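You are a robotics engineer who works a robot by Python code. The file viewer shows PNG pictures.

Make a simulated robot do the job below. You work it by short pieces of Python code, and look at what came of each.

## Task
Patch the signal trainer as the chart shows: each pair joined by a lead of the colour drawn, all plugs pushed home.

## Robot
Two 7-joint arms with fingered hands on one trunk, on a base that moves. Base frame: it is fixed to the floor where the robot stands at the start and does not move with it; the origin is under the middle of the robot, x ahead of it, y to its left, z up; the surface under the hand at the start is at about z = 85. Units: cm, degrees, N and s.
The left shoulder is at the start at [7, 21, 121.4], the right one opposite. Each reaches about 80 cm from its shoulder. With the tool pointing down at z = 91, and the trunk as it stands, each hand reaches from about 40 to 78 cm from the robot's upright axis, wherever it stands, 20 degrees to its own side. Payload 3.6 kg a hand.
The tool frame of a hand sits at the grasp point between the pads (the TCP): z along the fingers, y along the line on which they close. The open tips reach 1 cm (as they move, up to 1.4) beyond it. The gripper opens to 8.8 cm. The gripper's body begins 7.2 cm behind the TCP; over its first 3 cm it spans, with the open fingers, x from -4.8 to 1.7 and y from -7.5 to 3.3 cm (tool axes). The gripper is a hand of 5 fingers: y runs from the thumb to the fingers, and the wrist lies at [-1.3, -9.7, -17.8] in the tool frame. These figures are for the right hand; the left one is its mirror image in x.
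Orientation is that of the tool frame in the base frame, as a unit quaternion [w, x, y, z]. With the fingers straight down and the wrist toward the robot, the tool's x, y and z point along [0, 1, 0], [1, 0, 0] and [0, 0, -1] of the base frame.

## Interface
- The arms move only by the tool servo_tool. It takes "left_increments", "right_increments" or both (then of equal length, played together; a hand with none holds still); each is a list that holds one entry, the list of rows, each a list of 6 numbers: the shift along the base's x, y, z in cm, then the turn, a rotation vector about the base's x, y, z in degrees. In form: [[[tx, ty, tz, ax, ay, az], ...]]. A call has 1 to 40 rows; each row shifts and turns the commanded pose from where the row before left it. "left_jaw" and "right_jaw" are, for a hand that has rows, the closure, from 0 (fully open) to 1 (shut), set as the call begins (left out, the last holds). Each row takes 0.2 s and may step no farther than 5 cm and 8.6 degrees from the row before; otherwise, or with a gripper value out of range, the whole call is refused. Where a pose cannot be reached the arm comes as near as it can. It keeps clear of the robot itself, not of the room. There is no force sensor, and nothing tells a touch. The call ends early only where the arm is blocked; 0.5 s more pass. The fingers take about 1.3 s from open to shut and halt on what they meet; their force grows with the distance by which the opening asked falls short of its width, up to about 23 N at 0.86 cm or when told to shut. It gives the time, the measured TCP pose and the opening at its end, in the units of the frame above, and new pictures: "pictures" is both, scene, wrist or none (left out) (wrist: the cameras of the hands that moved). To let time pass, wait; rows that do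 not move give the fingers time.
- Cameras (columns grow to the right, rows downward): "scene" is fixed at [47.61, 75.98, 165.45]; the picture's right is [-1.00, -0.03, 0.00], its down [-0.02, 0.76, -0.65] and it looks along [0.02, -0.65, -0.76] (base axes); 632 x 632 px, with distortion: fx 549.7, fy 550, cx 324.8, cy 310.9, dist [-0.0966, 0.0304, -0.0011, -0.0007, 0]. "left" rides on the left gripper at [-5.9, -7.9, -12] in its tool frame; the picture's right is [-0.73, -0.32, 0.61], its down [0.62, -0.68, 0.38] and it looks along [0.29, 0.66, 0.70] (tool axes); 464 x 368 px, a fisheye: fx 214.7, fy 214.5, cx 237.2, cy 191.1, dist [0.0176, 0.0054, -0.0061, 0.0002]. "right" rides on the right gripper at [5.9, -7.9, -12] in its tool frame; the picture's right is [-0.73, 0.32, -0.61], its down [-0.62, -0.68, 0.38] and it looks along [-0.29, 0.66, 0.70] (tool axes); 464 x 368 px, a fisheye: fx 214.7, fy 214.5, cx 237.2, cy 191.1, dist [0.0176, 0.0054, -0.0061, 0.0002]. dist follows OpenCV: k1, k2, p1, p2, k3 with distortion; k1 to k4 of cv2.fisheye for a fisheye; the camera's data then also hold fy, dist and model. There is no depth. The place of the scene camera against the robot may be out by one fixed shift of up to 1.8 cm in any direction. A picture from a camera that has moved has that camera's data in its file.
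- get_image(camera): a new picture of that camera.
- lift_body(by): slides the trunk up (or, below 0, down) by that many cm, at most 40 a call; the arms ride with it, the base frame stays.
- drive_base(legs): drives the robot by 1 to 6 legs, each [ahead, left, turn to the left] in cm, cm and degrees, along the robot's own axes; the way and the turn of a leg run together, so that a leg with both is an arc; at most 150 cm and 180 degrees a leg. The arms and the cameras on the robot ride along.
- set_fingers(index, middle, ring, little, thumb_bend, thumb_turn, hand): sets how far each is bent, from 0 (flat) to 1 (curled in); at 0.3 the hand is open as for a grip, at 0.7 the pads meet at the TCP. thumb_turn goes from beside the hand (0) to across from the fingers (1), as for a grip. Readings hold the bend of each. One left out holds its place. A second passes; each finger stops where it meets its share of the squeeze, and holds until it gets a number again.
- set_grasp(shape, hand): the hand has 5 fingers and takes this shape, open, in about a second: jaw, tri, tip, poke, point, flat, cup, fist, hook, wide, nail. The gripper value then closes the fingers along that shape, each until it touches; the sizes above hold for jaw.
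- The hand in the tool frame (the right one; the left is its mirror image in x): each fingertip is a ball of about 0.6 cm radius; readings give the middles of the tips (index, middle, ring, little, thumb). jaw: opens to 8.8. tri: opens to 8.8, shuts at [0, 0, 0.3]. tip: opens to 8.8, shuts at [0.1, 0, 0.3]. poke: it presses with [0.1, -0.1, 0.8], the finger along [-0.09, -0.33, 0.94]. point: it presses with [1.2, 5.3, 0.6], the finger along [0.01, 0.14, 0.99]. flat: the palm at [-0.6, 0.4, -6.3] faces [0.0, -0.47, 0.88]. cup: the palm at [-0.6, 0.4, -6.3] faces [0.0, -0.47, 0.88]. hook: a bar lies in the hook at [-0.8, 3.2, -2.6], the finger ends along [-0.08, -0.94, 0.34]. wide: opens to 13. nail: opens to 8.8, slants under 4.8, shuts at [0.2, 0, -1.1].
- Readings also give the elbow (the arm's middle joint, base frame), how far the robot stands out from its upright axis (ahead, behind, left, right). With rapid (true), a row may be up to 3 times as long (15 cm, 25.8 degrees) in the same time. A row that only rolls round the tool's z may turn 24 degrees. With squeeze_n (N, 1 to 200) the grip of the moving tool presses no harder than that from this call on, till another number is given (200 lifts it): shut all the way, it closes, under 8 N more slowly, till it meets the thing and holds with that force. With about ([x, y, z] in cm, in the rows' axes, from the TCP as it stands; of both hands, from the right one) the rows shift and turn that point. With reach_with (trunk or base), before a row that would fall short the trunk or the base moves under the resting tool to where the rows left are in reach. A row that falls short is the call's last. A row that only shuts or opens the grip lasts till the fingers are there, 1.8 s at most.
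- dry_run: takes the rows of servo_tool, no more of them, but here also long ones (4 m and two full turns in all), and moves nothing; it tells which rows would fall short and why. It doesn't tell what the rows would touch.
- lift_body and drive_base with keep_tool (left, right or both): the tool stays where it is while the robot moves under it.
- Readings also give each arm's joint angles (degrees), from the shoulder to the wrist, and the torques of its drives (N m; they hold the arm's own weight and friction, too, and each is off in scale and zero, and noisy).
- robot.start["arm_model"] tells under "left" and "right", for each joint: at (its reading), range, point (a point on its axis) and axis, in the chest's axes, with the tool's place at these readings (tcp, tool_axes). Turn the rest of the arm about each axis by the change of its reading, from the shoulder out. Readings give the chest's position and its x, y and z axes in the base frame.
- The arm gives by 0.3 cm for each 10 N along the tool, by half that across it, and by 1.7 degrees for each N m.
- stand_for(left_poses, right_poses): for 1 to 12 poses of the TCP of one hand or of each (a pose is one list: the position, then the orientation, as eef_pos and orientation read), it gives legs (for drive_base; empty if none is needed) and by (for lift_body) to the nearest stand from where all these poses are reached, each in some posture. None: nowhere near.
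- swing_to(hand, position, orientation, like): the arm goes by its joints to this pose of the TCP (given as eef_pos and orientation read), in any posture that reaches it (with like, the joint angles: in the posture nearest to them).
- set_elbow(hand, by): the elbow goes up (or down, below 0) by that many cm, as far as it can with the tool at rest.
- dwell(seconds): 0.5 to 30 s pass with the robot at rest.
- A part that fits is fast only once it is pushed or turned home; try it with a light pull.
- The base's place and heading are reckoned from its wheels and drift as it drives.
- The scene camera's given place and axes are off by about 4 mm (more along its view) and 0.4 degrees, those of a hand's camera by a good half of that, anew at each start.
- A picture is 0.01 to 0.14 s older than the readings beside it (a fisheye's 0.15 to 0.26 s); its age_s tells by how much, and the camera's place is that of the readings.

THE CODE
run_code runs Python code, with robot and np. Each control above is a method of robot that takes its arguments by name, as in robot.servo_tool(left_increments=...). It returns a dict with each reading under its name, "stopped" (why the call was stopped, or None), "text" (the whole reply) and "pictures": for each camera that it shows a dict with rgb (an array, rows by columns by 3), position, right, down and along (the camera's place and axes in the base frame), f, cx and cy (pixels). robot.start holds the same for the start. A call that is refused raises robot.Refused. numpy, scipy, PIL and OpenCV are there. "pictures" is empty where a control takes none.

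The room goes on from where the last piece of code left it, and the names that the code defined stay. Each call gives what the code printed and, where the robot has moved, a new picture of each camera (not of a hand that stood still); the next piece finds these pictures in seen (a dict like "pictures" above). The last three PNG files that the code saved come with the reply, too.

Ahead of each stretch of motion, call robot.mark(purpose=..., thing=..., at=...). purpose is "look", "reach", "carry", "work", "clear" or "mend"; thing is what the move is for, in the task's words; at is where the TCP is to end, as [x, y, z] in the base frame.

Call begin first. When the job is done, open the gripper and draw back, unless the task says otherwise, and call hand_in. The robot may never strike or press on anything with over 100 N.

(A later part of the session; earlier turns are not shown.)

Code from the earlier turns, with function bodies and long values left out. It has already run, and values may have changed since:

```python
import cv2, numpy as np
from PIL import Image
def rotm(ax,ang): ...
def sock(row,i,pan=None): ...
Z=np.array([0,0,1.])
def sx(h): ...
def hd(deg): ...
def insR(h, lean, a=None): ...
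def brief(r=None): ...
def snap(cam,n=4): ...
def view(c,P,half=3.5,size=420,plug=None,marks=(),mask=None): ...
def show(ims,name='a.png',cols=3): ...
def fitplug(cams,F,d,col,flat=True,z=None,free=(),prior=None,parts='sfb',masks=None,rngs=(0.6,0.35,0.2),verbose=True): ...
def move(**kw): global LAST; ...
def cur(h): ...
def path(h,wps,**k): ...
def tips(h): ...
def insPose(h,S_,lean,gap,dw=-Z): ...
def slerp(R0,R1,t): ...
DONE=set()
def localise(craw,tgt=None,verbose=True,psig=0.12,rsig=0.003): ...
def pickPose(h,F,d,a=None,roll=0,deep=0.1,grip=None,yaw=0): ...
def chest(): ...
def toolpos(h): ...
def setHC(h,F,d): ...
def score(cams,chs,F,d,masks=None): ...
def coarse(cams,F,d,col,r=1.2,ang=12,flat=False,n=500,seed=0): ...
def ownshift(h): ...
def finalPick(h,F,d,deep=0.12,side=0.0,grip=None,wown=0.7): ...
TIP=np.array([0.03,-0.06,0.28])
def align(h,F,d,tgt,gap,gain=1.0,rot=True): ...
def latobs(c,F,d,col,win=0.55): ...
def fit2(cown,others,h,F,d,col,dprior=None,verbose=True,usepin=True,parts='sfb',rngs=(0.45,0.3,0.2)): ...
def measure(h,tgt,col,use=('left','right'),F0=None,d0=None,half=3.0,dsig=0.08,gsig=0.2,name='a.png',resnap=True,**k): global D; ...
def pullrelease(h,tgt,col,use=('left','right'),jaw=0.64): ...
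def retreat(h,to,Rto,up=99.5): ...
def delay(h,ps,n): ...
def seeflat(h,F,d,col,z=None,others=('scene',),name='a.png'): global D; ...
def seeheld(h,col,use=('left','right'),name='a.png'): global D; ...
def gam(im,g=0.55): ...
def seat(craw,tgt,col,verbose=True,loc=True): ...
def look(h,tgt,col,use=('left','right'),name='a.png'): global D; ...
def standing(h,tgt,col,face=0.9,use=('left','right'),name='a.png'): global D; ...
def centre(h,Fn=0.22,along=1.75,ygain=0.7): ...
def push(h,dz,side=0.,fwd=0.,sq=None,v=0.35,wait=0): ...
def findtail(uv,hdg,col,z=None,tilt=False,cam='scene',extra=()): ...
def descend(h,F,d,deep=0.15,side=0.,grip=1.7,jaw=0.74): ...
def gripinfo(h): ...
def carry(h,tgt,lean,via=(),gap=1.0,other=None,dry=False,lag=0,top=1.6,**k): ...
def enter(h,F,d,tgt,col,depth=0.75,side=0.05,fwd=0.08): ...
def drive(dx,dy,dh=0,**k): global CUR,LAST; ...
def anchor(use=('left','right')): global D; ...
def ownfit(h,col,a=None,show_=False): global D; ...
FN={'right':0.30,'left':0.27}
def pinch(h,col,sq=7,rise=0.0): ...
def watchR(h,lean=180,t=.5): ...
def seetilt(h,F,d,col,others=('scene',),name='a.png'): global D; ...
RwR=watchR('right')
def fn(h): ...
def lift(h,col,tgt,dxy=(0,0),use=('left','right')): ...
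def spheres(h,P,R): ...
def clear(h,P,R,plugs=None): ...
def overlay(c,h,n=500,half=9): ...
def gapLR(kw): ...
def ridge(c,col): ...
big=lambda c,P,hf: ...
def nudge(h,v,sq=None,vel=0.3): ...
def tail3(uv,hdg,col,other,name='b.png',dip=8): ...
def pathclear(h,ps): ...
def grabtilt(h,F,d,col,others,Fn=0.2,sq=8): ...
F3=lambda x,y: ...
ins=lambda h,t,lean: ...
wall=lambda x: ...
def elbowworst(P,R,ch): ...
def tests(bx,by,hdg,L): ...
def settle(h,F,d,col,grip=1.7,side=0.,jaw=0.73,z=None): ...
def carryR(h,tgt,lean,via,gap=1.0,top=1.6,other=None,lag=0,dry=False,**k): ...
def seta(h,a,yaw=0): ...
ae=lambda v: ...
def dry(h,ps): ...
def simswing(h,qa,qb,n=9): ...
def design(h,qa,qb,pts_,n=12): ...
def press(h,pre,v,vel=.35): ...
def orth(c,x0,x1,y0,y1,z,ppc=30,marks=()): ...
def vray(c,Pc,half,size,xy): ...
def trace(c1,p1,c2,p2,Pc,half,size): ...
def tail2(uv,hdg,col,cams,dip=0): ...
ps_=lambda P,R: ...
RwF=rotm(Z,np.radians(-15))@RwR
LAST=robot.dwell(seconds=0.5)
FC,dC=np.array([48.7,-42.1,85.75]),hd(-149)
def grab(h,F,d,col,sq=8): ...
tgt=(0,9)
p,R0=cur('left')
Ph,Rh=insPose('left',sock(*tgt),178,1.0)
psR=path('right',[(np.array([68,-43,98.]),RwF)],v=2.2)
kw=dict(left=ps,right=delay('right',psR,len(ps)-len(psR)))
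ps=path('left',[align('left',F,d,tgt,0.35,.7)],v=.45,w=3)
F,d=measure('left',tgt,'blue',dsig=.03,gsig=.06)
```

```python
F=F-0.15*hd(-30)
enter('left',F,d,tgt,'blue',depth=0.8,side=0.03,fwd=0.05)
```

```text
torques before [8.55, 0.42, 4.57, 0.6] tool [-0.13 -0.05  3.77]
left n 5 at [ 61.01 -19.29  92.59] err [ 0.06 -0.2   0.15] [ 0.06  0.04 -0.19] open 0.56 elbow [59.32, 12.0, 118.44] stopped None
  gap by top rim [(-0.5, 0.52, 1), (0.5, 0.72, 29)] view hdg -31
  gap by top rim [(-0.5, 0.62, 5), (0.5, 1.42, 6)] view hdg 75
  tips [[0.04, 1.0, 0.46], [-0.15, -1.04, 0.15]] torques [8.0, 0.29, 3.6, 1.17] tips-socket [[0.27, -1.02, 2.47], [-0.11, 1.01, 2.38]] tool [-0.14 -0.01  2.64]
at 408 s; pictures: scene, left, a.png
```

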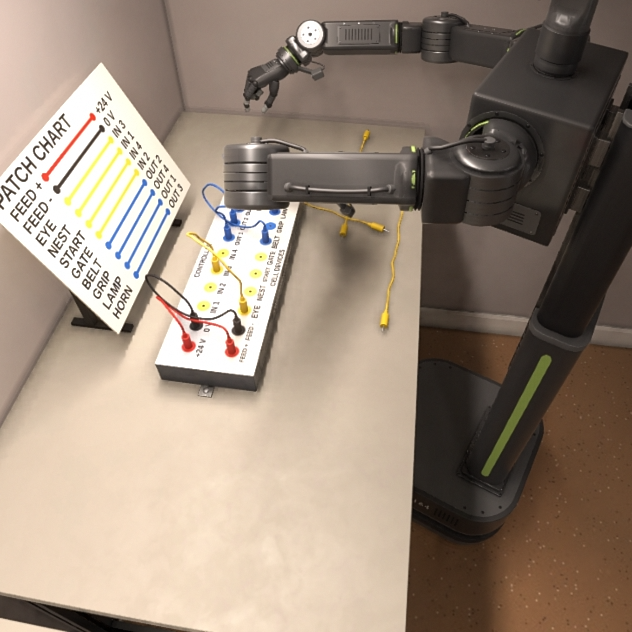

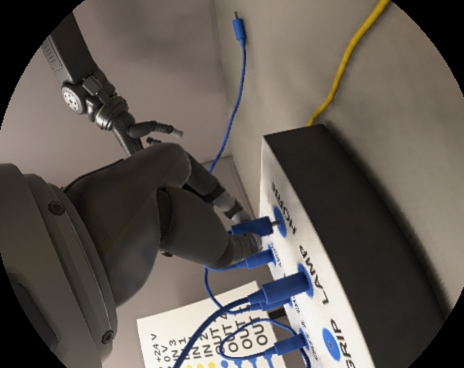

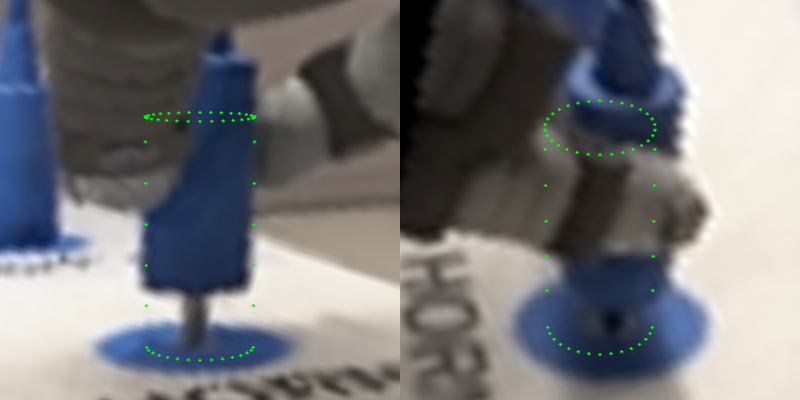

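```python
press('left',[-.03,.02,-.05],[0.05,.12,-1.35])
look('left',tgt,'blue')
```

```text
left n 7 at [ 60.88 -19.2   91.6 ] err [-0.12 -0.23  0.51] [-0.25 -0.27 -0.09] open 0.5 elbow [59.0, 12.69, 116.82] stopped None
  gap by top rim [(-0.5, -0.18, 1), (0.5, 0.04, 24)] view hdg -30
  gap by top rim [(-0.5, -0.22, 9), (0.5, -0.12, 16)] view hdg 74
  tips [[0.04, 1.0, 0.46], [0.14, -0.79, 0.18]] torques [4.06, 0.55, 0.19, 0.57] tips-socket [[0.15, -0.94, 1.57], [-0.04, 0.86, 1.71]] tool [-0.26  0.07  1.74]
at 410 s; pictures: scene, left, a.png
```

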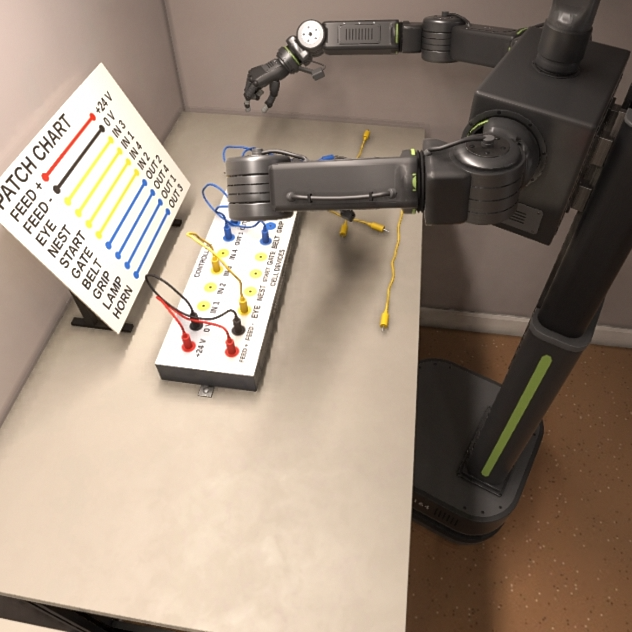

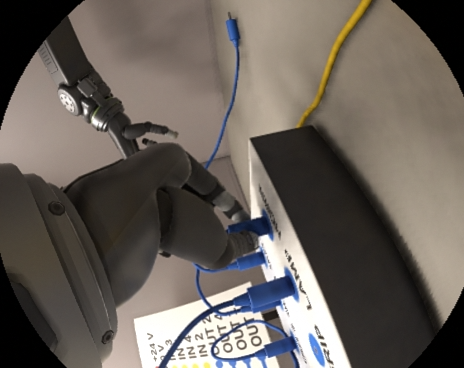

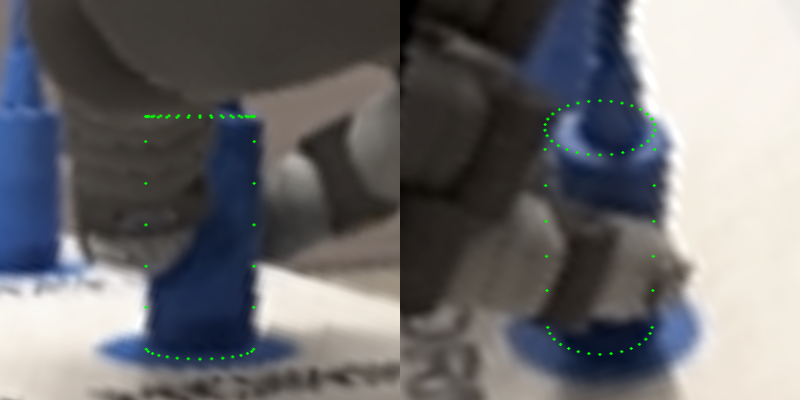

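```python
push('left',0.25,0.08,0.0); print(LAST['left_joint torques'][:4])
pullrelease('left',tgt,'blue',jaw=0.69); DONE.add(tgt)
cl=localise(snap('left',6)); F,d=coarse([cl],FC,dC,'blue',r=.8,ang=10,flat=True,n=400); F,d=fitplug([cl],F,d,'blue',z=85.75,rngs=(.3,.2,.2))
show([view(cl,F-1.3*d,4,400,plug=(F,d)),gam(view(localise(snap('right',5)),np.array([66,-22,95.]),13,400),.85)],'b.png'); FC,dC=F.copy(),d.copy()
```

```text
left n 1 at [ 60.83 -19.23  91.64] err [-0.17 -0.34  0.8 ] [-0.35 -0.38 -0.14] open 0.52 elbow [59.04, 12.4, 116.86] stopped None
[2.81, 1.28, -1.6, -0.1]
left n 4 at [ 60.97 -19.31  91.81] err [ 0.05 -0.18  0.02] [ 0.21  0.04 -0.24] open 0.51 elbow [59.02, 12.92, 116.75] stopped None
 pull torques [10.37, -0.46, 6.11, 1.22]
left n 1 at [ 60.93 -19.36  91.87] err [ 0.01 -0.23  0.08] [ 0.11 -0.12 -0.29] open 2.95 elbow [59.02, 12.92, 116.75] stopped None
  gap by top rim [(-0.5, 0.26, 31), (0.5, -0.02, 26)] view hdg -30
  gap by top rim [(-0.5, 0.72, 1), (0.5, -0.02, 8)] view hdg 75
  tips [[-0.02, 2.05, 0.38], [-0.08, -1.95, 0.21]] torques [8.6, 0.01, 4.48, 1.53] tips-socket [[0.18, -2.1, 1.78], [-0.01, 1.9, 1.62]] tool [-0.13 -0.04  1.9 ]
left 1 sockets; own [-0.06 -0.05  0.08] [ 0.04 -0.03  0.01] rms 0.02 target []
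F [ 49.97 -41.82  85.75] d [-0.892, -0.452, -0.0] hdg -153.2 {} n [38] med px [0.16] sd [0.04 0.08 0.  ] [3.56 0.17]
right no sockets
at 413 s; pictures: scene, left, a.png, b.png
```

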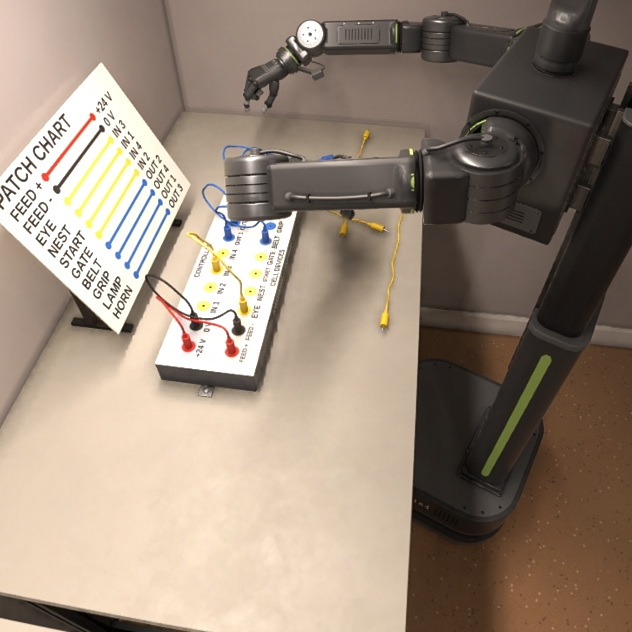

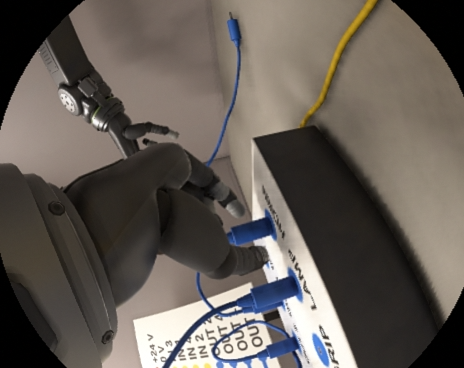

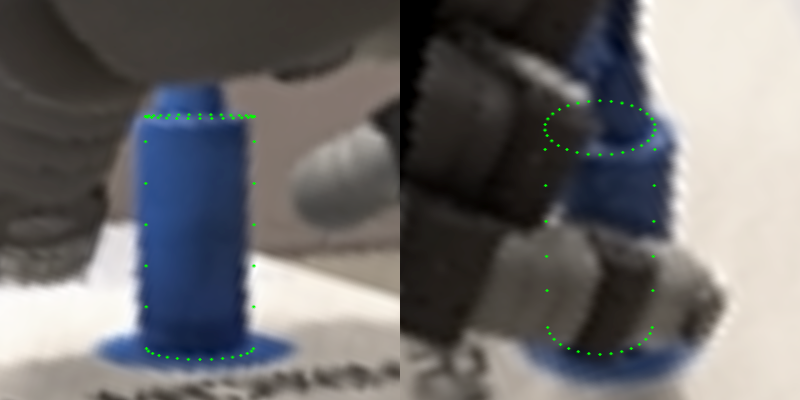

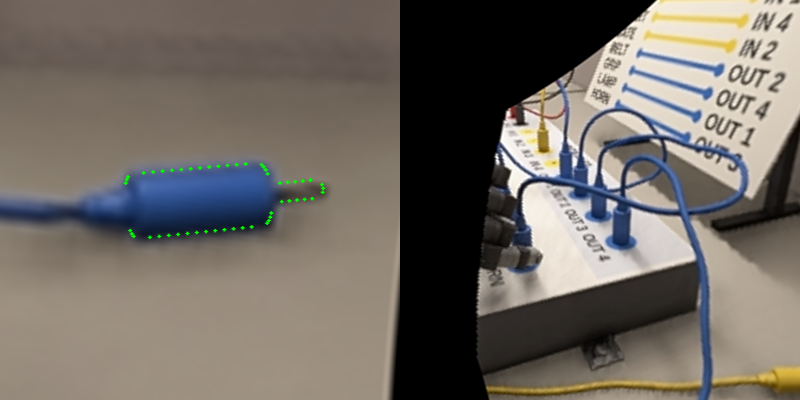

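```python
Pk,Rk=pickPose('left',FC,dC,a=37); print(clear('left',Pk,Rk))
p,R=cur('left')
psL=path('left',[(p+[-2.6,0,2.0],R),(np.array([53,-24,96.]),slerp(R,Rk,.35)),(np.array([51.5,-35,93.]),slerp(R,Rk,.9)),(Pk+[0,0.5,4],Rk),(Pk+[0,0,1.4],Rk)],v=3.4)
pathclear('left',psL[::2]); r=dry('left',psL); g=gapLR(dict(left=psL,right=[cur('right')])); print(len(psL),r,g)
if r=='OK' and g>4:
    robot.mark(purpose="reach",thing="free plug of the OUT4 lead",at=Pk.tolist())
    move(left=psL,left_jaw=.68); brief()
    F,d=seeflat('left',FC,dC,'blue',others=())
```

```text
panel 5.46 wrist | table 0.41 pL tips -0.08 -0.08 | plug 4.96 wrist-(0, 9)
[ 59.6 -19.1  92.9] panel 1.93 tT | table 7.37 cam tips 7.10 6.90 | plug 0.89 tI-(0, 9)
[ 56.1 -19.8  94.9] panel 3.85 tT | table 9.00 tI tips 9.12 8.80 | plug 3.93 tT-(0, 9)
[ 53.8 -22.3  95.8] panel 5.32 tT | table 9.00 tI tips 10.09 9.66 | plug 6.49 tT-(0, 9)
[ 52.7 -25.   96. ] panel 5.88 tT | table 9.00 tI tips 10.22 9.73 | plug 8.42 tT-(0, 9)
[ 52.1 -27.6  95.5] panel 6.57 tT | table 9.00 tI tips 9.73 9.27 | plug 9.32 dL-(0, 9)
[ 51.7 -30.5  94.6] panel 8.07 tT | table 9.00 tI tips 8.77 8.42 | plug 10.12 pa3-(0, 9)
[ 51.5 -34.1  93.3] panel 9.33 dL | table 8.62 pR tips 7.44 7.25 | plug 8.84 pa4-(0, 9)
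[ 51.7 -39.9  90.6] panel 8.77 pa4 | table 5.31 pR tips 4.69 4.66 | plug 7.98 wrist-(0, 9)
[ 51.7 -41.   87.3] panel 6.74 cuff | table 1.81 pL tips 1.32 1.32 | plug 5.80 wrist-(0, 9)
17 OK 7.1
left n 17 at [ 51.83 -41.12  87.31] err [ 0.1  -0.13  0.05] [ 0.23 -0.36  0.33] open 2.99 elbow [52.06, 1.25, 107.87] stopped None
t 418.1 stopped None base [12.57, 1.19, -29.3] chest z 121.43
left [51.23, -41.24, 87.31] open 2.99 q [63.6, 2.3, -85.4, 57.2, 89.1, -31.8, 20.6] elbow [52.06, 1.25, 107.87]
right [67.6, -43.13, 97.97] open 3.09 q [73.9, 30.6, -76.8, 57.5, 114.2, -40.1, -54.1] elbow [25.19, -45.41, 114.04]
F [ 49.75 -41.54  85.72] d [-0.914, -0.405, -0.0] hdg -156.1 {} n [21] med px [0.17] sd [0.02 0.02 0.  ] [0.9  0.17]
  ownshift [-0.02  0.11  0.05] yaw off -3.3
at 418 s; pictures: scene, left, a.png
```

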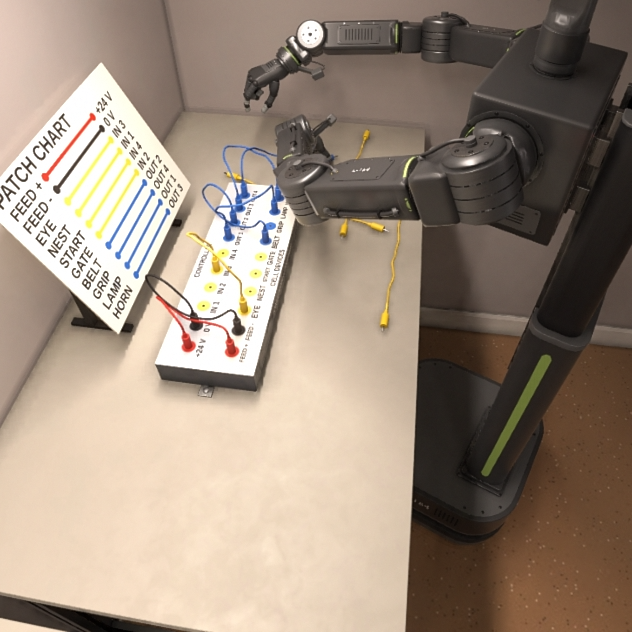

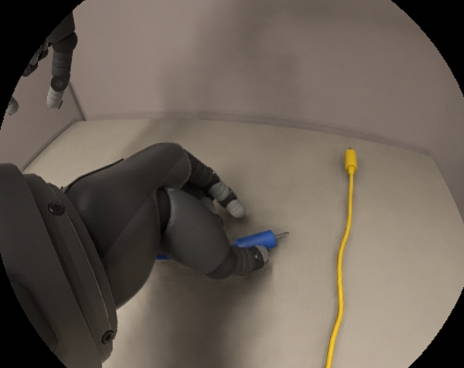

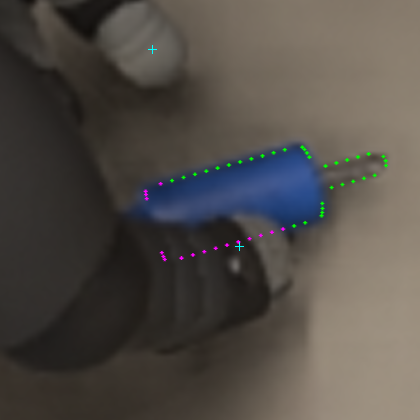

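```python
F,d=grab('left',F,d,'blue'); tgt=(0,7)
if LAST['left_opening']<1.5 and 0.05<fn('left')<0.47:
    p,R=cur('left'); robot.mark(purpose="carry",thing="blue plug to GRIP",at=(sock(*tgt)+[0,0,4]).tolist())
    move(left=path('left',[(p+[0,0,1.2],R),(p+[.3,1.2,4.5],R)],v=1.0))
    seta('left',35); F,d=ownfit('left','blue',a=35,show_=True)
```

```text
turn -2.6 left -0.6
  settle 0 to go [-0.33  0.26 -1.3 ] rem 1.30
left n 4 at [ 51.43 -40.99  85.97] err [ 0.03 -0.26  0.02] [ 0.01 -0.12  0.22] open 2.29 elbow [51.39, 0.54, 106.96] stopped None
  settle 1 to go [0.07 0.26 0.  ] rem -0.00
  grip: tips [[-0.06, 1.85, 0.35], [0.0, -1.91, 0.24]] along 1.53 F.n 0.33 a 36.8 yaw -0.5 opening 2.29
[85.73 85.78]
left n 1 at [ 51.45 -40.98  85.95] err [ 0.05 -0.25 -0.  ] [ 0.01 -0.12  0.22] open 0.77 elbow [51.39, 0.54, 106.96] stopped None
  grip: tips [[-0.13, 0.95, 0.47], [-0.06, -1.05, 0.18]] along 1.45 F.n 0.42 a 36.8 yaw -4.2 opening 0.77
left n 7 at [ 51.69 -39.87  90.6 ] err [-0.02 -0.34  0.15] [-0.06 -0.28  0.24] open 0.77 elbow [53.53, 2.76, 109.51] stopped None
  grip: tips [[-0.03, 0.85, 0.34], [-0.06, -1.05, 0.18]] along 1.51 F.n 0.38 a 35.1 yaw -5.5 opening 0.77
at 422 s; pictures: scene, left, a.png
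```

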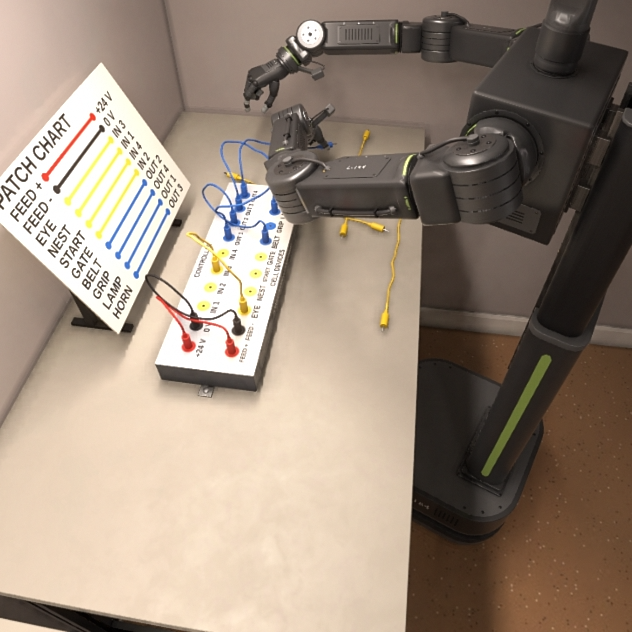

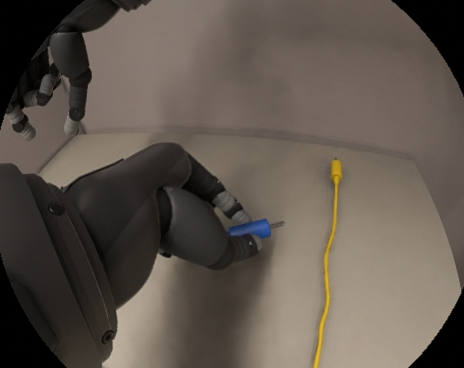

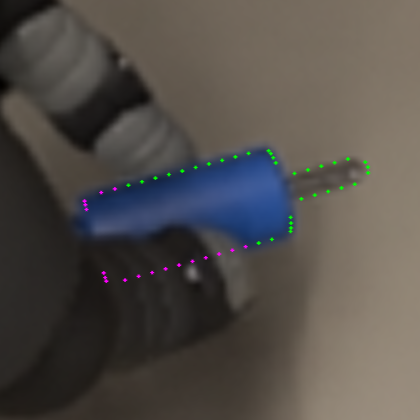

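```python
p,R0=cur('left'); Ph,Rh=insPose('left',sock(*tgt),173,1.0); print(clear('left',Ph-[0,0,2.4],Rh))
ps=path('left',[(np.array([51,-31,97.]),slerp(R0,Rh,.3)),(np.array([54,-19,102.]),slerp(R0,Rh,.75)),(np.array([58,-10.5,100.]),Rh),(Ph+[0,0,1.6],Rh),(Ph,Rh)],v=2.8,w=6.5)
Pw=np.array([61,-36,98.]); print(elbowworst(Pw,RwR,chest()))
psR=path('right',[(Pw,RwR)],v=2.0,w=4); kw=dict(left=ps,right=delay('right',psR,len(ps)-len(psR)))
pathclear('left',ps[::3]); g=gapLR(kw); print(g)
if move(dry=True,**kw) and g>2.5:
    robot.mark(purpose="carry",thing="blue plug to GRIP",at=Ph.tolist()); move(**kw); brief()
    F,d=measure('left',tgt,'blue')
```

```text
panel 0.71 tT | table 6.18 cam tips 6.05 5.68 | plug 0.89 pI-(0, 8)
1.6478057924455438
[ 51.5 -38.6  91.2] panel 8.64 pa4 | table 6.00 pR tips 5.32 5.27 | plug 8.11 wrist-(0, 9)
[ 51.  -33.   95.7] panel 10.38 iT | table 9.00 tI tips 9.92 9.59 | plug 11.37 pa4-(0, 9)
[ 51.3 -27.6  99. ] panel 9.60 tT | table 9.00 tI tips 13.25 12.72 | plug 11.77 tT-(0, 9)
[ 52.9 -22.4 101.5] panel 10.83 tT | table 9.00 tI tips 15.80 15.21 | plug 9.94 tT-(0, 9)
[ 55.  -15.7 101.7] panel 10.74 tT | table 9.00 tI tips 16.06 15.54 | plug 8.77 tT-(0, 8)
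[ 59.  -10.4  99.3] panel 8.28 tT | table 9.00 tI tips 13.61 13.25 | plug 5.38 tI-(0, 8)
[ 61.8 -10.3  94.1] panel 3.11 tT | table 8.58 cam tips 8.45 8.08 | plug 1.22 pI-(0, 8)
6.4
dry: 19 rows; left hand would fall short: row 15 (row 15: joint 4 at its end (1 is at the shoulder); short by 1.2 cm and 3.0 degrees; another posture of the arm reaches the last pose; with reach_with the robot looks for a place from which the rows are in reach)
left fingertips at the last pose, as now bent (base frame): [[61.4, -11.7, 94.0], [57.7, -10.0, 97.6], [58.1, -9.6, 98.9], [58.4, -9.4, 100.0], [61.5, -9.7, 94.0]]
right fingertips at the last pose, as now bent (base frame): [[61.9, -34.6, 98.4], [59.6, -37.4, 101.6], [60.1, -38.7, 102.4], [60.5, -39.5, 102.9], [59.1, -37.4, 97.1]]
at 422 s; pictures: scene
```

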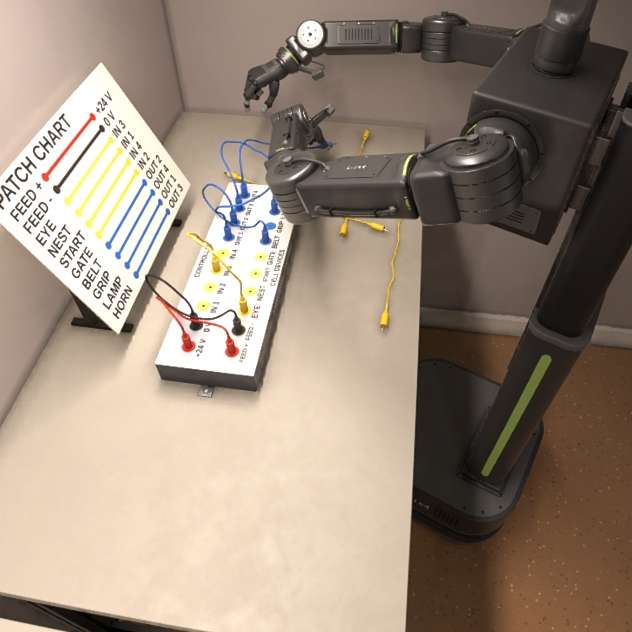

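```python
Pw=np.array([63.5,-36,98.]); Rw2=rotm(Z,np.radians(-2))@RwR; print(elbowworst(Pw,Rw2,chest()))
ps=path('left',[(np.array([51.5,-31,97.]),slerp(R0,Rh,.3)),(np.array([55,-19,101.]),slerp(R0,Rh,.68)),(np.array([59.3,-11.3,99.]),slerp(R0,Rh,.92)),(Ph+[0,0,1.6],Rh),(Ph,Rh)],v=2.8,w=6.5)
psR=path('right',[(Pw,Rw2)],v=2.0,w=4); kw=dict(left=ps,right=delay('right',psR,len(ps)-len(psR)))
pathclear('left',ps[9:]); g=gapLR(kw); print(g)
if move(dry=True,**kw) and g>2.5:
    robot.mark(purpose="carry",thing="blue plug to GRIP",at=Ph.tolist()); move(**kw); brief()
    F,d=measure('left',tgt,'blue')
```

```text
2.9639552359866794
[ 54.5 -20.2 100.9] panel 9.93 tT | table 9.00 tI tips 15.26 14.67 | plug 8.31 tT-(0, 9)
[ 55.4 -18.  101. ] panel 9.84 tT | table 9.00 tI tips 15.29 14.71 | plug 7.88 tI-(0, 9)
[ 56.5 -15.4 100.6] panel 9.43 tT | table 9.00 tI tips 14.93 14.38 | plug 7.02 tT-(0, 8)
[ 57.8 -13.   99.9] panel 8.79 tT | table 9.00 tI tips 14.27 13.76 | plug 6.02 tI-(0, 8)
[ 59.2 -11.4  99.1] panel 7.96 tT | table 9.00 tI tips 13.38 12.93 | plug 4.80 tI-(0, 8)
[ 61.2 -10.5  97.2] panel 6.15 tT | table 9.00 tI tips 11.52 11.12 | plug 3.00 tI-(0, 8)
[ 61.8 -10.3  95.2] panel 4.21 tT | table 9.00 tI tips 9.54 9.18 | plug 1.70 tI-(0, 8)
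[ 61.8 -10.3  94.1] panel 3.11 tT | table 8.58 cam tips 8.45 8.08 | plug 1.22 pI-(0, 8)
6.2
dry: 17 rows; every row is in reach
left n 17 at [ 61.65 -10.61  94.33] err [-0.1  -0.27  0.19] [-0.22  0.05 -0.19] open 0.79 elbow [57.47, 26.13, 116.61] stopped None
right n 17 at [ 63.61 -35.8   98.01] err [0.11 0.2  0.01] [-0.25 -0.13 -0.13] open 3.09 elbow [22.24, -46.82, 113.77] stopped None
t 426.9 stopped None base [12.57, 1.19, -29.3] chest z 121.56
left [61.13, -10.76, 94.33] open 0.79 q [80.7, 52.1, -119.0, 132.4, -14.3, -63.2, 40.9] elbow [57.47, 26.13, 116.61]
right [63.02, -35.95, 98.01] open 3.09 q [71.4, 36.8, -77.4, 75.3, 114.4, -41.6, -55.0] elbow [22.24, -46.82, 113.77]
  own n 16 med 0.21 sd [0.02 0.02 0.03] [0.78 0.71]
    left p0.9:+0.00 p1.2:+0.01
    right b-2.5:+0.00 p0.7:-0.02 p0.8:+0.00 p1.0:+0.01 p1.1:+0.01 p1.3:-0.00
  cam-tool [-1.04 -0.1   1.41] [-0.785, -0.095, 0.612] | TIP-SOCKET [ 0.13 -0.32  1.27] face 2.67 tilt [ 2.74 -0.3 ]
  grip: tips [[-0.03, 0.85, 0.34], [-0.06, -1.05, 0.18]] along 1.49 F.n 0.48 a 37.7 yaw -5.4 opening 0.79
at 427 s; pictures: scene, right, left, a.png
```

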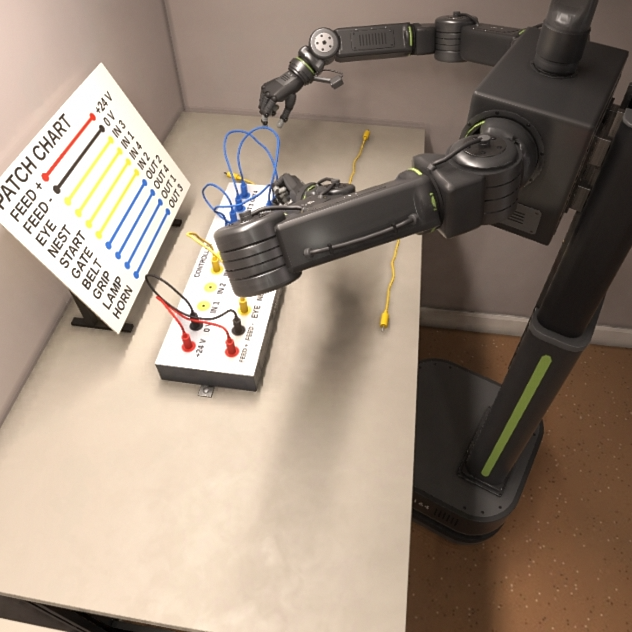

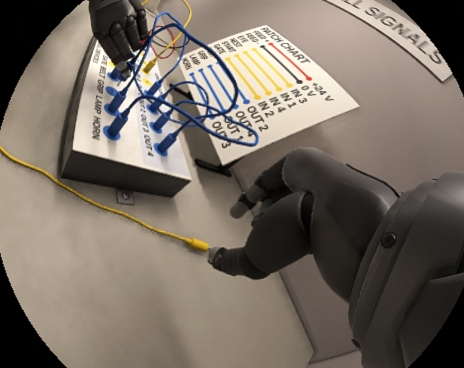

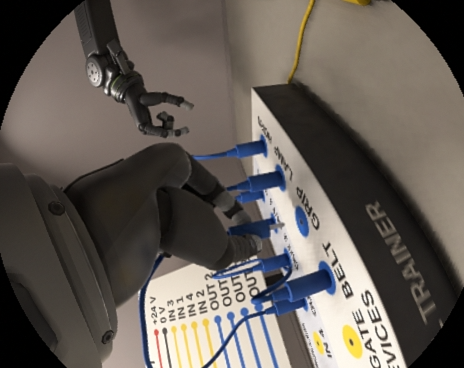

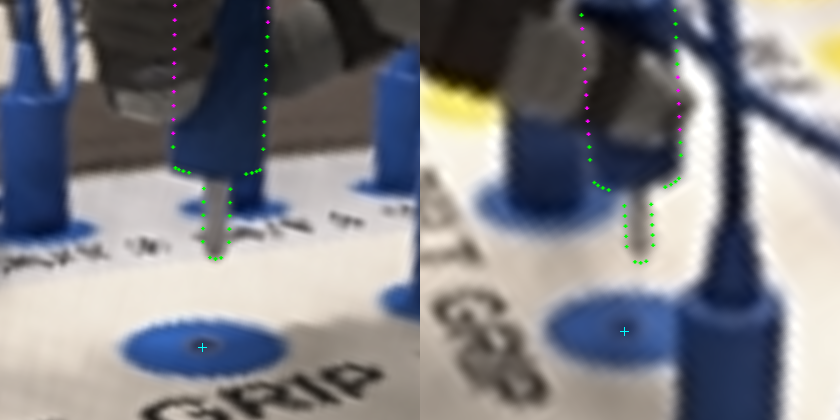

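```python
ps=path('left',[align('left',F,d,tgt,0.35,.7)],v=.45,w=3); assert dry('left',ps)=='OK'
move(left=ps)
F,d=measure('left',tgt,'blue',dsig=.03,gsig=.06)
```

```text
left n 4 at [ 61.89 -10.21  93.35] err [ 0.16 -0.17  0.11] [-0.33  0.09 -0.12] open 0.77 elbow [57.71, 25.9, 116.78] stopped None
  own n 18 med 0.16 sd [0.02 0.01 0.02] [0.61 0.66]
    left p0.3:-0.00 p0.4:+0.00 p0.6:+0.00 p0.7:+0.01 p0.9:-0.00 p1.0:+0.00 p1.2:+0.02
    right b-2.5:+0.02 b-2.3:+0.03 p0.5:-0.02 p0.7:-0.01 p0.8:-0.01 p1.0:-0.01 p1.1:+0.08 p1.3:+0.23
  cam-tool [-1.07 -0.16  1.33] [-0.779, -0.1, 0.619] | TIP-SOCKET [ 0.12 -0.13  0.39] face 1.79 tilt [ 1.59 -0.12]
  grip: tips [[-0.03, 0.85, 0.34], [-0.06, -1.05, 0.18]] along 1.47 F.n 0.37 a 38.3 yaw -5.7 opening 0.77
at 428 s; pictures: scene, left, a.png
```

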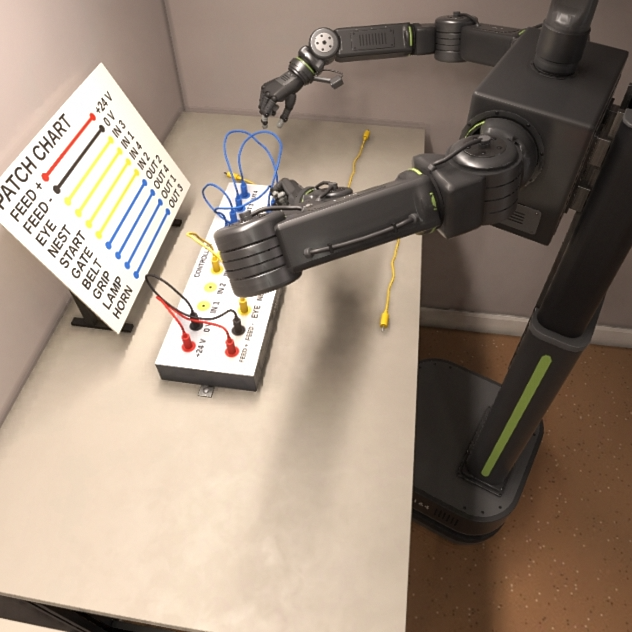

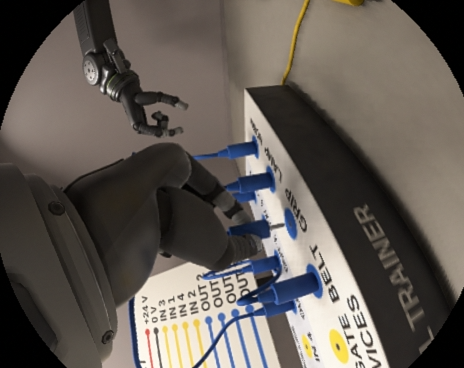

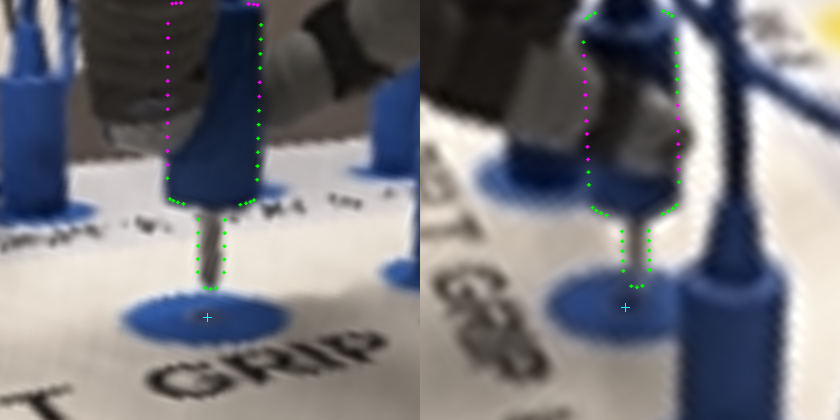

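```python
enter('left',F,d,tgt,'blue',depth=0.8,side=0.03,fwd=0.1)
```

```text
torques before [6.64, 1.19, 4.33, 2.35] tool [-0.33 -0.1   3.46]
left n 5 at [ 61.69 -10.14  92.3 ] err [-0.02 -0.25  0.26] [-0.43  0.09 -0.18] open 0.77 elbow [57.65, 25.67, 116.27] stopped None
  gap by top rim [(-0.5, 0.22, 0), (0.5, 0.6, 28)] view hdg -34
  gap by top rim [(-0.5, 0.82, 14), (0.5, 0.8, 13)] view hdg 67
  tips [[-0.03, 0.85, 0.34], [0.18, -1.14, 0.2]] torques [5.74, 1.87, 3.08, 1.81] tips-socket [[-0.19, -0.77, 2.08], [-0.06, 1.23, 2.13]] tool [-0.39  0.11  2.22]
at 429 s; pictures: scene, left, a.png
```

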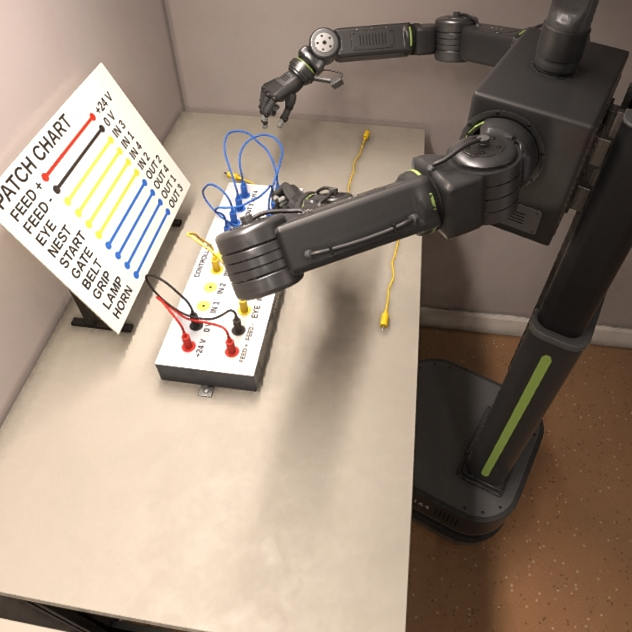

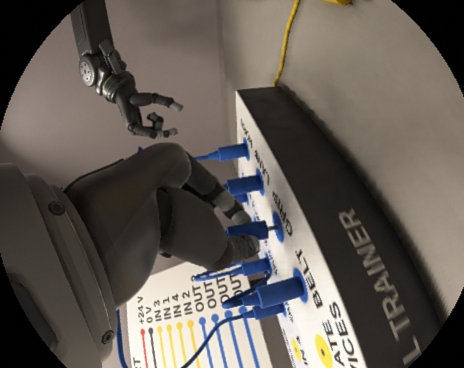

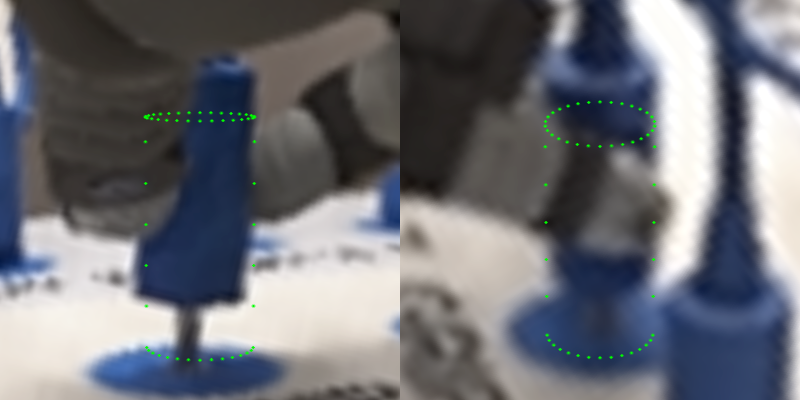

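```python
press('left',[.05,.1,-.05],[0.2,.2,-1.45])
look('left',tgt,'blue')
```

```text
left n 7 at [ 61.84 -10.08  91.25] err [-0.07 -0.39  0.66] [-0.45 -0.44 -0.41] open 0.58 elbow [57.64, 25.94, 115.55] stopped None
  gap by top rim [(-0.5, 0.16, 0), (0.5, -0.14, 20)] view hdg -35
  gap by top rim [(-0.5, -0.16, 8), (0.5, -0.24, 12)] view hdg 67
  tips [[-0.09, 1.0, 0.45], [0.33, -0.93, 0.08]] torques [2.24, 2.01, -1.5, -0.48] tips-socket [[-0.07, -0.97, 1.08], [-0.0, 1.01, 1.44]] tool [-0.32  0.08  1.32]
at 431 s; pictures: scene, left, a.png
```

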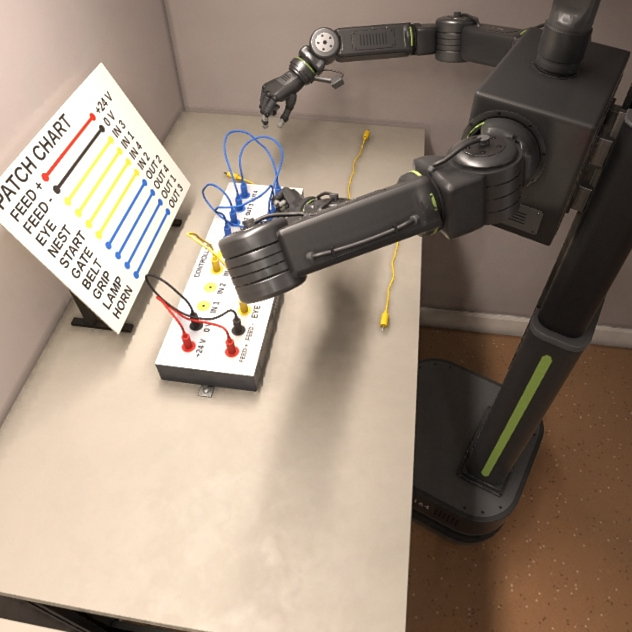

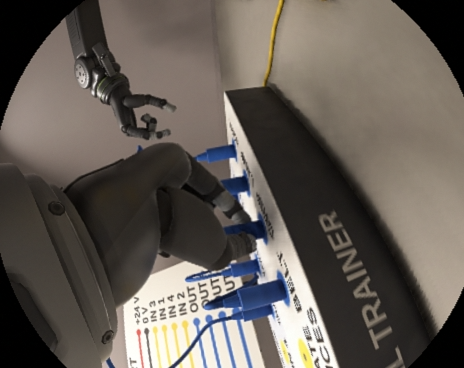

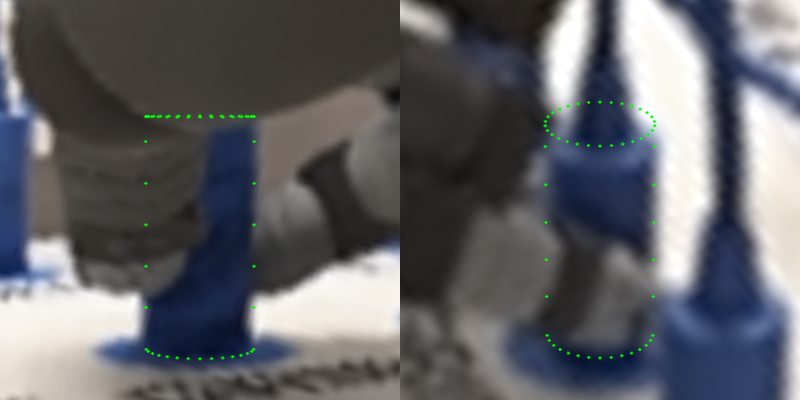

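```python
pullrelease('left',tgt,'blue',jaw=0.70); DONE.add(tgt)
cr=localise(snap('right',6)); Image.fromarray(gam(view(cr,np.array([67,-3,97.]),20,900),.85)).save('b.png')
```

```text
left n 4 at [ 61.85 -10.16  91.65] err [-0.02 -0.2   0.11] [ 0.13 -0.03 -0.27] open 0.53 elbow [57.36, 26.11, 115.92] stopped None
 pull torques [7.53, 0.62, 4.8, 1.65]
left n 1 at [ 61.86 -10.19  91.59] err [-0.01 -0.23  0.05] [-0.02 -0.13 -0.22] open 2.74 elbow [57.36, 26.11, 115.92] stopped None
  gap by top rim [(-0.5, -0.04, 42), (0.5, 0.24, 33)] view hdg -34
  gap by top rim [(-0.5, -0.24, 2), (0.5, -0.16, 12)] view hdg 67
  tips [[0.04, 2.0, 0.32], [0.07, -1.95, 0.21]] torques [6.72, 0.89, 4.08, 2.69] tips-socket [[-0.06, -2.06, 1.73], [0.08, 1.88, 1.45]] tool [-0.23 -0.04  1.7 ]
right no sockets
at 434 s; pictures: scene, left, a.png, b.png
```

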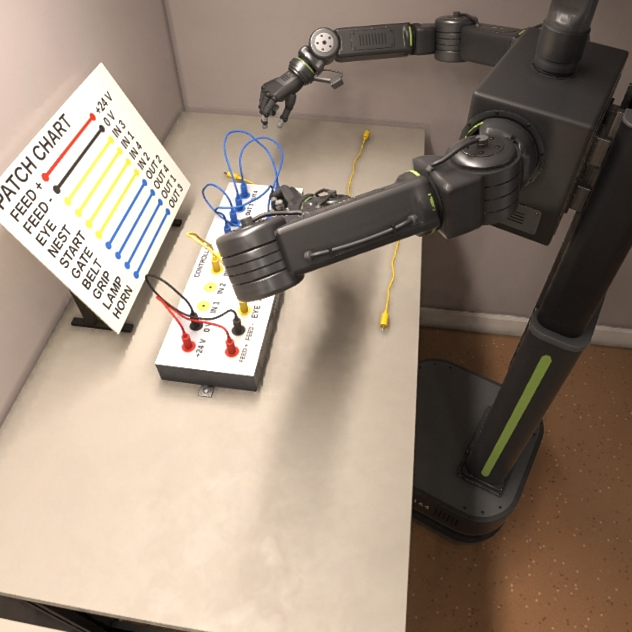

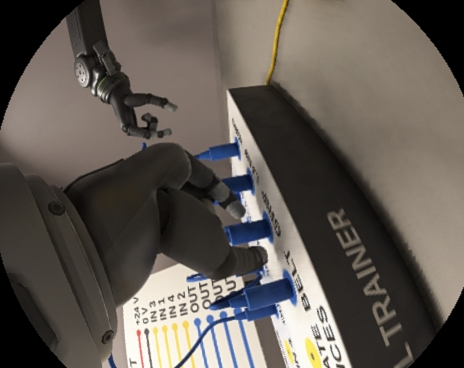

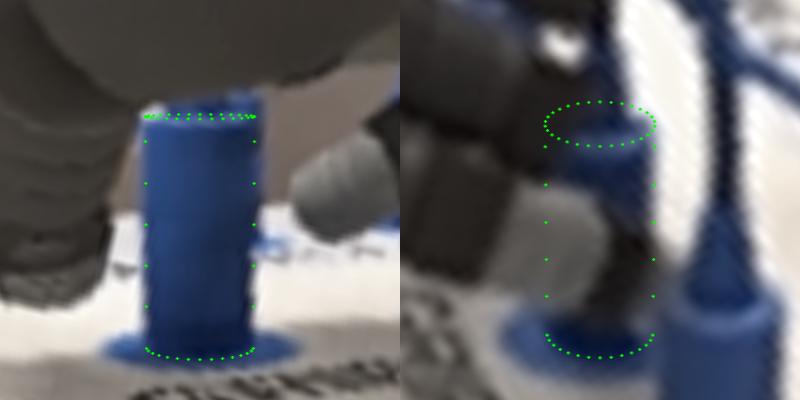

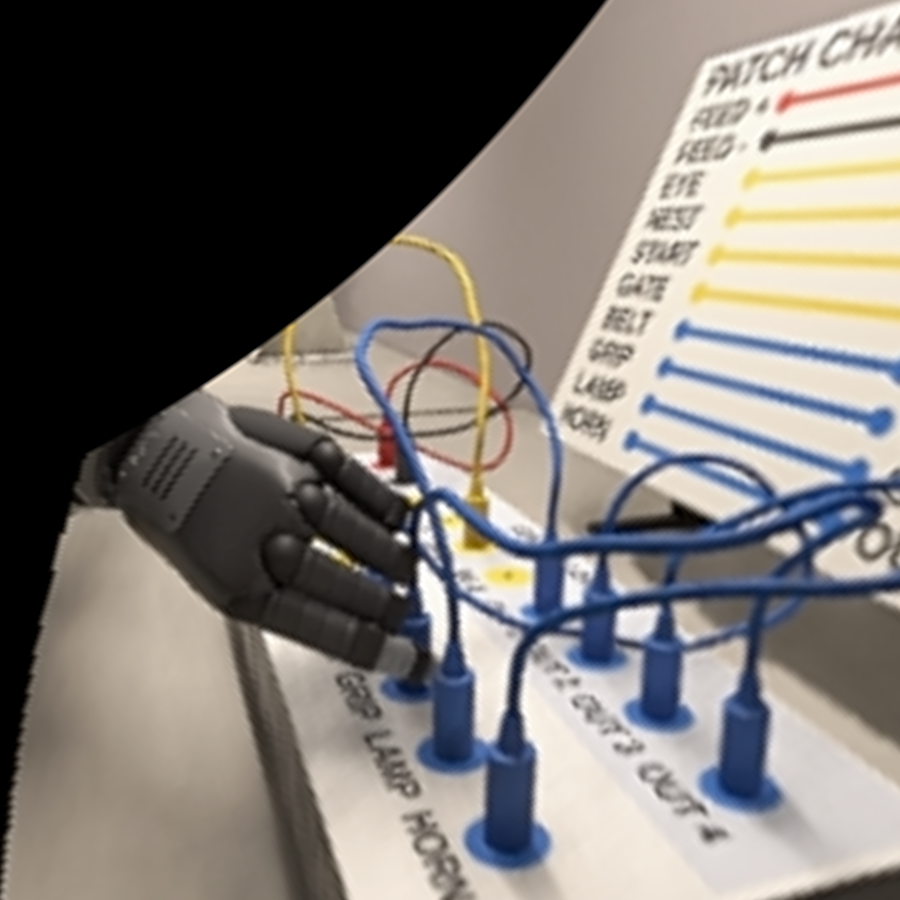

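```python
def insP(h,t,lean,a=35):
    R=insR(h,lean,a); dt=np.array([sx(h)*np.cos(np.radians(a)),0,np.sin(np.radians(a))]); Ft=TIP*[sx(h),1,1]+1.6*dt
    return sock(*t)-R@Ft,R
for t,extra,h in [((1,2),[(0,4),(0,5),(1,3),(1,5)],'right'),((1,2),[(0,4),(1,5)],'right'),((1,3),[(0,4),(1,5)],'right'),((1,3),[(0,3),(1,2)],'right'),((1,5),[(0,3),(1,2),(1,3)],'right'),((1,5),[(0,4)],'left')]:
    print(t,extra,h,[(lean,clear(h,*insP(h,t,lean),plugs=list(DONE)+extra).split('plug ')[1]) for lean in (168,176,184,192,200,208)])
L=[('A','right',pickPose('right',F3(39.4,12),hd(82),a=38)),('B','right',pickPose('right',F3(47.1,-13.1),hd(82),a=38)),('C','right',pickPose('right',F3(38.5,-14.7),hd(150),a=38)),('f2','right',insP('right',(1,2),197)),('f3','right',insP('right',(1,3),180)),('f5','right',insP('right',(1,5),172)),('t1','left',pickPose('left',F3(47,-8),hd(-148),a=52)),('t2','left',pickPose('left',F3(47,-22),hd(-123),a=42)),('n3','left',insP('left',(0,3),176)),('n5','left',insP('left',(0,5),176)),('Lf5','left',insP('left',(1,5),176))]
for b in [(7,8,0),(7,3,0),(4,3,0),(7,0,8),(4,0,8),(4,6,-8),(7,-3,12)]: tests(*b,L)
```

```text
(1, 2) [(0, 4), (0, 5), (1, 3), (1, 5)] right [(168, '0.54 pa2-(0, 2)'), (176, '0.45 pa2-(0, 2)'), (184, '0.10 iT-(1, 3)'), (192, '-0.28 iT-(1, 3)'), (200, '-1.16 cam-(0, 5)'), (208, '-1.43 cam-(0, 5)')]
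(1, 2) [(0, 4), (1, 5)] right [(168, '0.54 pa2-(0, 2)'), (176, '0.45 pa2-(0, 2)'), (184, '0.69 pa2-(0, 2)'), (192, '0.82 mI-(0, 2)'), (200, '0.62 mI-(0, 2)'), (208, '0.74 mI-(0, 2)')]
(1, 3) [(0, 4), (1, 5)] right [(168, '1.04 iT-(1, 4)'), (176, '0.55 iT-(1, 4)'), (184, '0.10 iT-(1, 4)'), (192, '-0.28 iT-(1, 4)'), (200, '-1.16 cam-(0, 6)'), (208, '-1.43 cam-(0, 6)')]
(1, 3) [(0, 3), (1, 2)] right [(168, '0.54 pa2-(0, 3)'), (176, '0.45 pa2-(0, 3)'), (184, '0.10 iT-(1, 4)'), (192, '-0.28 iT-(1, 4)'), (200, '-1.16 cam-(0, 6)'), (208, '-1.43 cam-(0, 6)')]
(1, 5) [(0, 3), (1, 2), (1, 3)] right [(168, '0.64 pI-(1, 4)'), (176, '0.55 iT-(1, 6)'), (184, '0.10 iT-(1, 6)'), (192, '-0.28 iT-(1, 6)'), (200, '-1.16 cam-(0, 8)'), (208, '-1.43 cam-(0, 8)')]
(1, 5) [(0, 4)] left [(168, '0.36 iT-(1, 4)'), (176, '0.84 iT-(1, 4)'), (184, '0.33 pI-(1, 6)'), (192, '-0.15 pI-(1, 6)'), (200, '-0.52 pI-(1, 6)'), (208, '-0.63 pI-(1, 6)')]
(7, 8, 0) A m10(j4) w21 | B m20(j4) w7 | C m21(j6) w9 | f2 m27(j3) w31 | f3 m50(j2) w27 | f5 m50(j4) w21 | t1 m26(j6) | t2 m12(j2) | n3 m41(j4) | n5 m43(j2) | Lf5 m35(j2)
(7, 3, 0) A m16(j4) w21 | B m16(j4) w3 | C m26(j6) w5 | f2 m27(j3) w30 | f3 m43(j2) w26 | f5 m51(j6) w19 | t1 m25(j6) | t2 m21(j2) | n3 m39(j4) | n5 m42(j4) | Lf5 m44(j2)
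(4, 3, 0) A m16(j6) w21 | B m21(j4) w3 | C m22(j6) w6 | f2 m19(j3) w32 | f3 m39(j2) w28 | f5 m52(j2) w21 | t1 m22(j6) | t2 m20(j2) | n3 m46(j4) | n5 m49(j4) | Lf5 m40(j2)
(7, 0, 8) A m15(j6) w21 | B m11(j4) w1 | C m30(j4) w3 | f2 m37(j3) w28 | f3 m49(j2) w25 | f5 m45(j6) w18 | t1 m20(j6) | t2 m18(j2) | n3 m46(j4) | n5 m46(j2) | Lf5 m35(j2)
(4, 0, 8) A m15(j6) w21 | B m16(j4) w2 | C m32(j6) w4 | f2 m27(j3) w30 | f3 m47(j2) w26 | f5 m49(j6) w19 | t1 m16(j6) | t2 m16(j2) | n3 m42(j3) | n5 m43(j2) | Lf5 m29(j2)
(4, 6, -8) A m18(j6) w21 | B m27(j4) w6 | C m14(j6) w8 | f2 m13(j3) w36 | f3 m29(j2) w31 | f5 m44(j2) w23 | t1 m27(j6) | t2 m23(j2) | n3 m40(j4) | n5 m44(j4) | Lf5 m48(j2)
(7, -3, 12) A m14(j6) w21 | B m9(j4) w0 | C m26(j4) w1 | f2 m43(j3) w27 | f3 m47(j6) w24 | f5 m41(j6) w17 | t1 m16(j6) | t2 m19(j2) | n3 m40(j3) | n5 m45(j2) | Lf5 m32(j2)
at 434 s; pictures: none, as the robot has not moved
```

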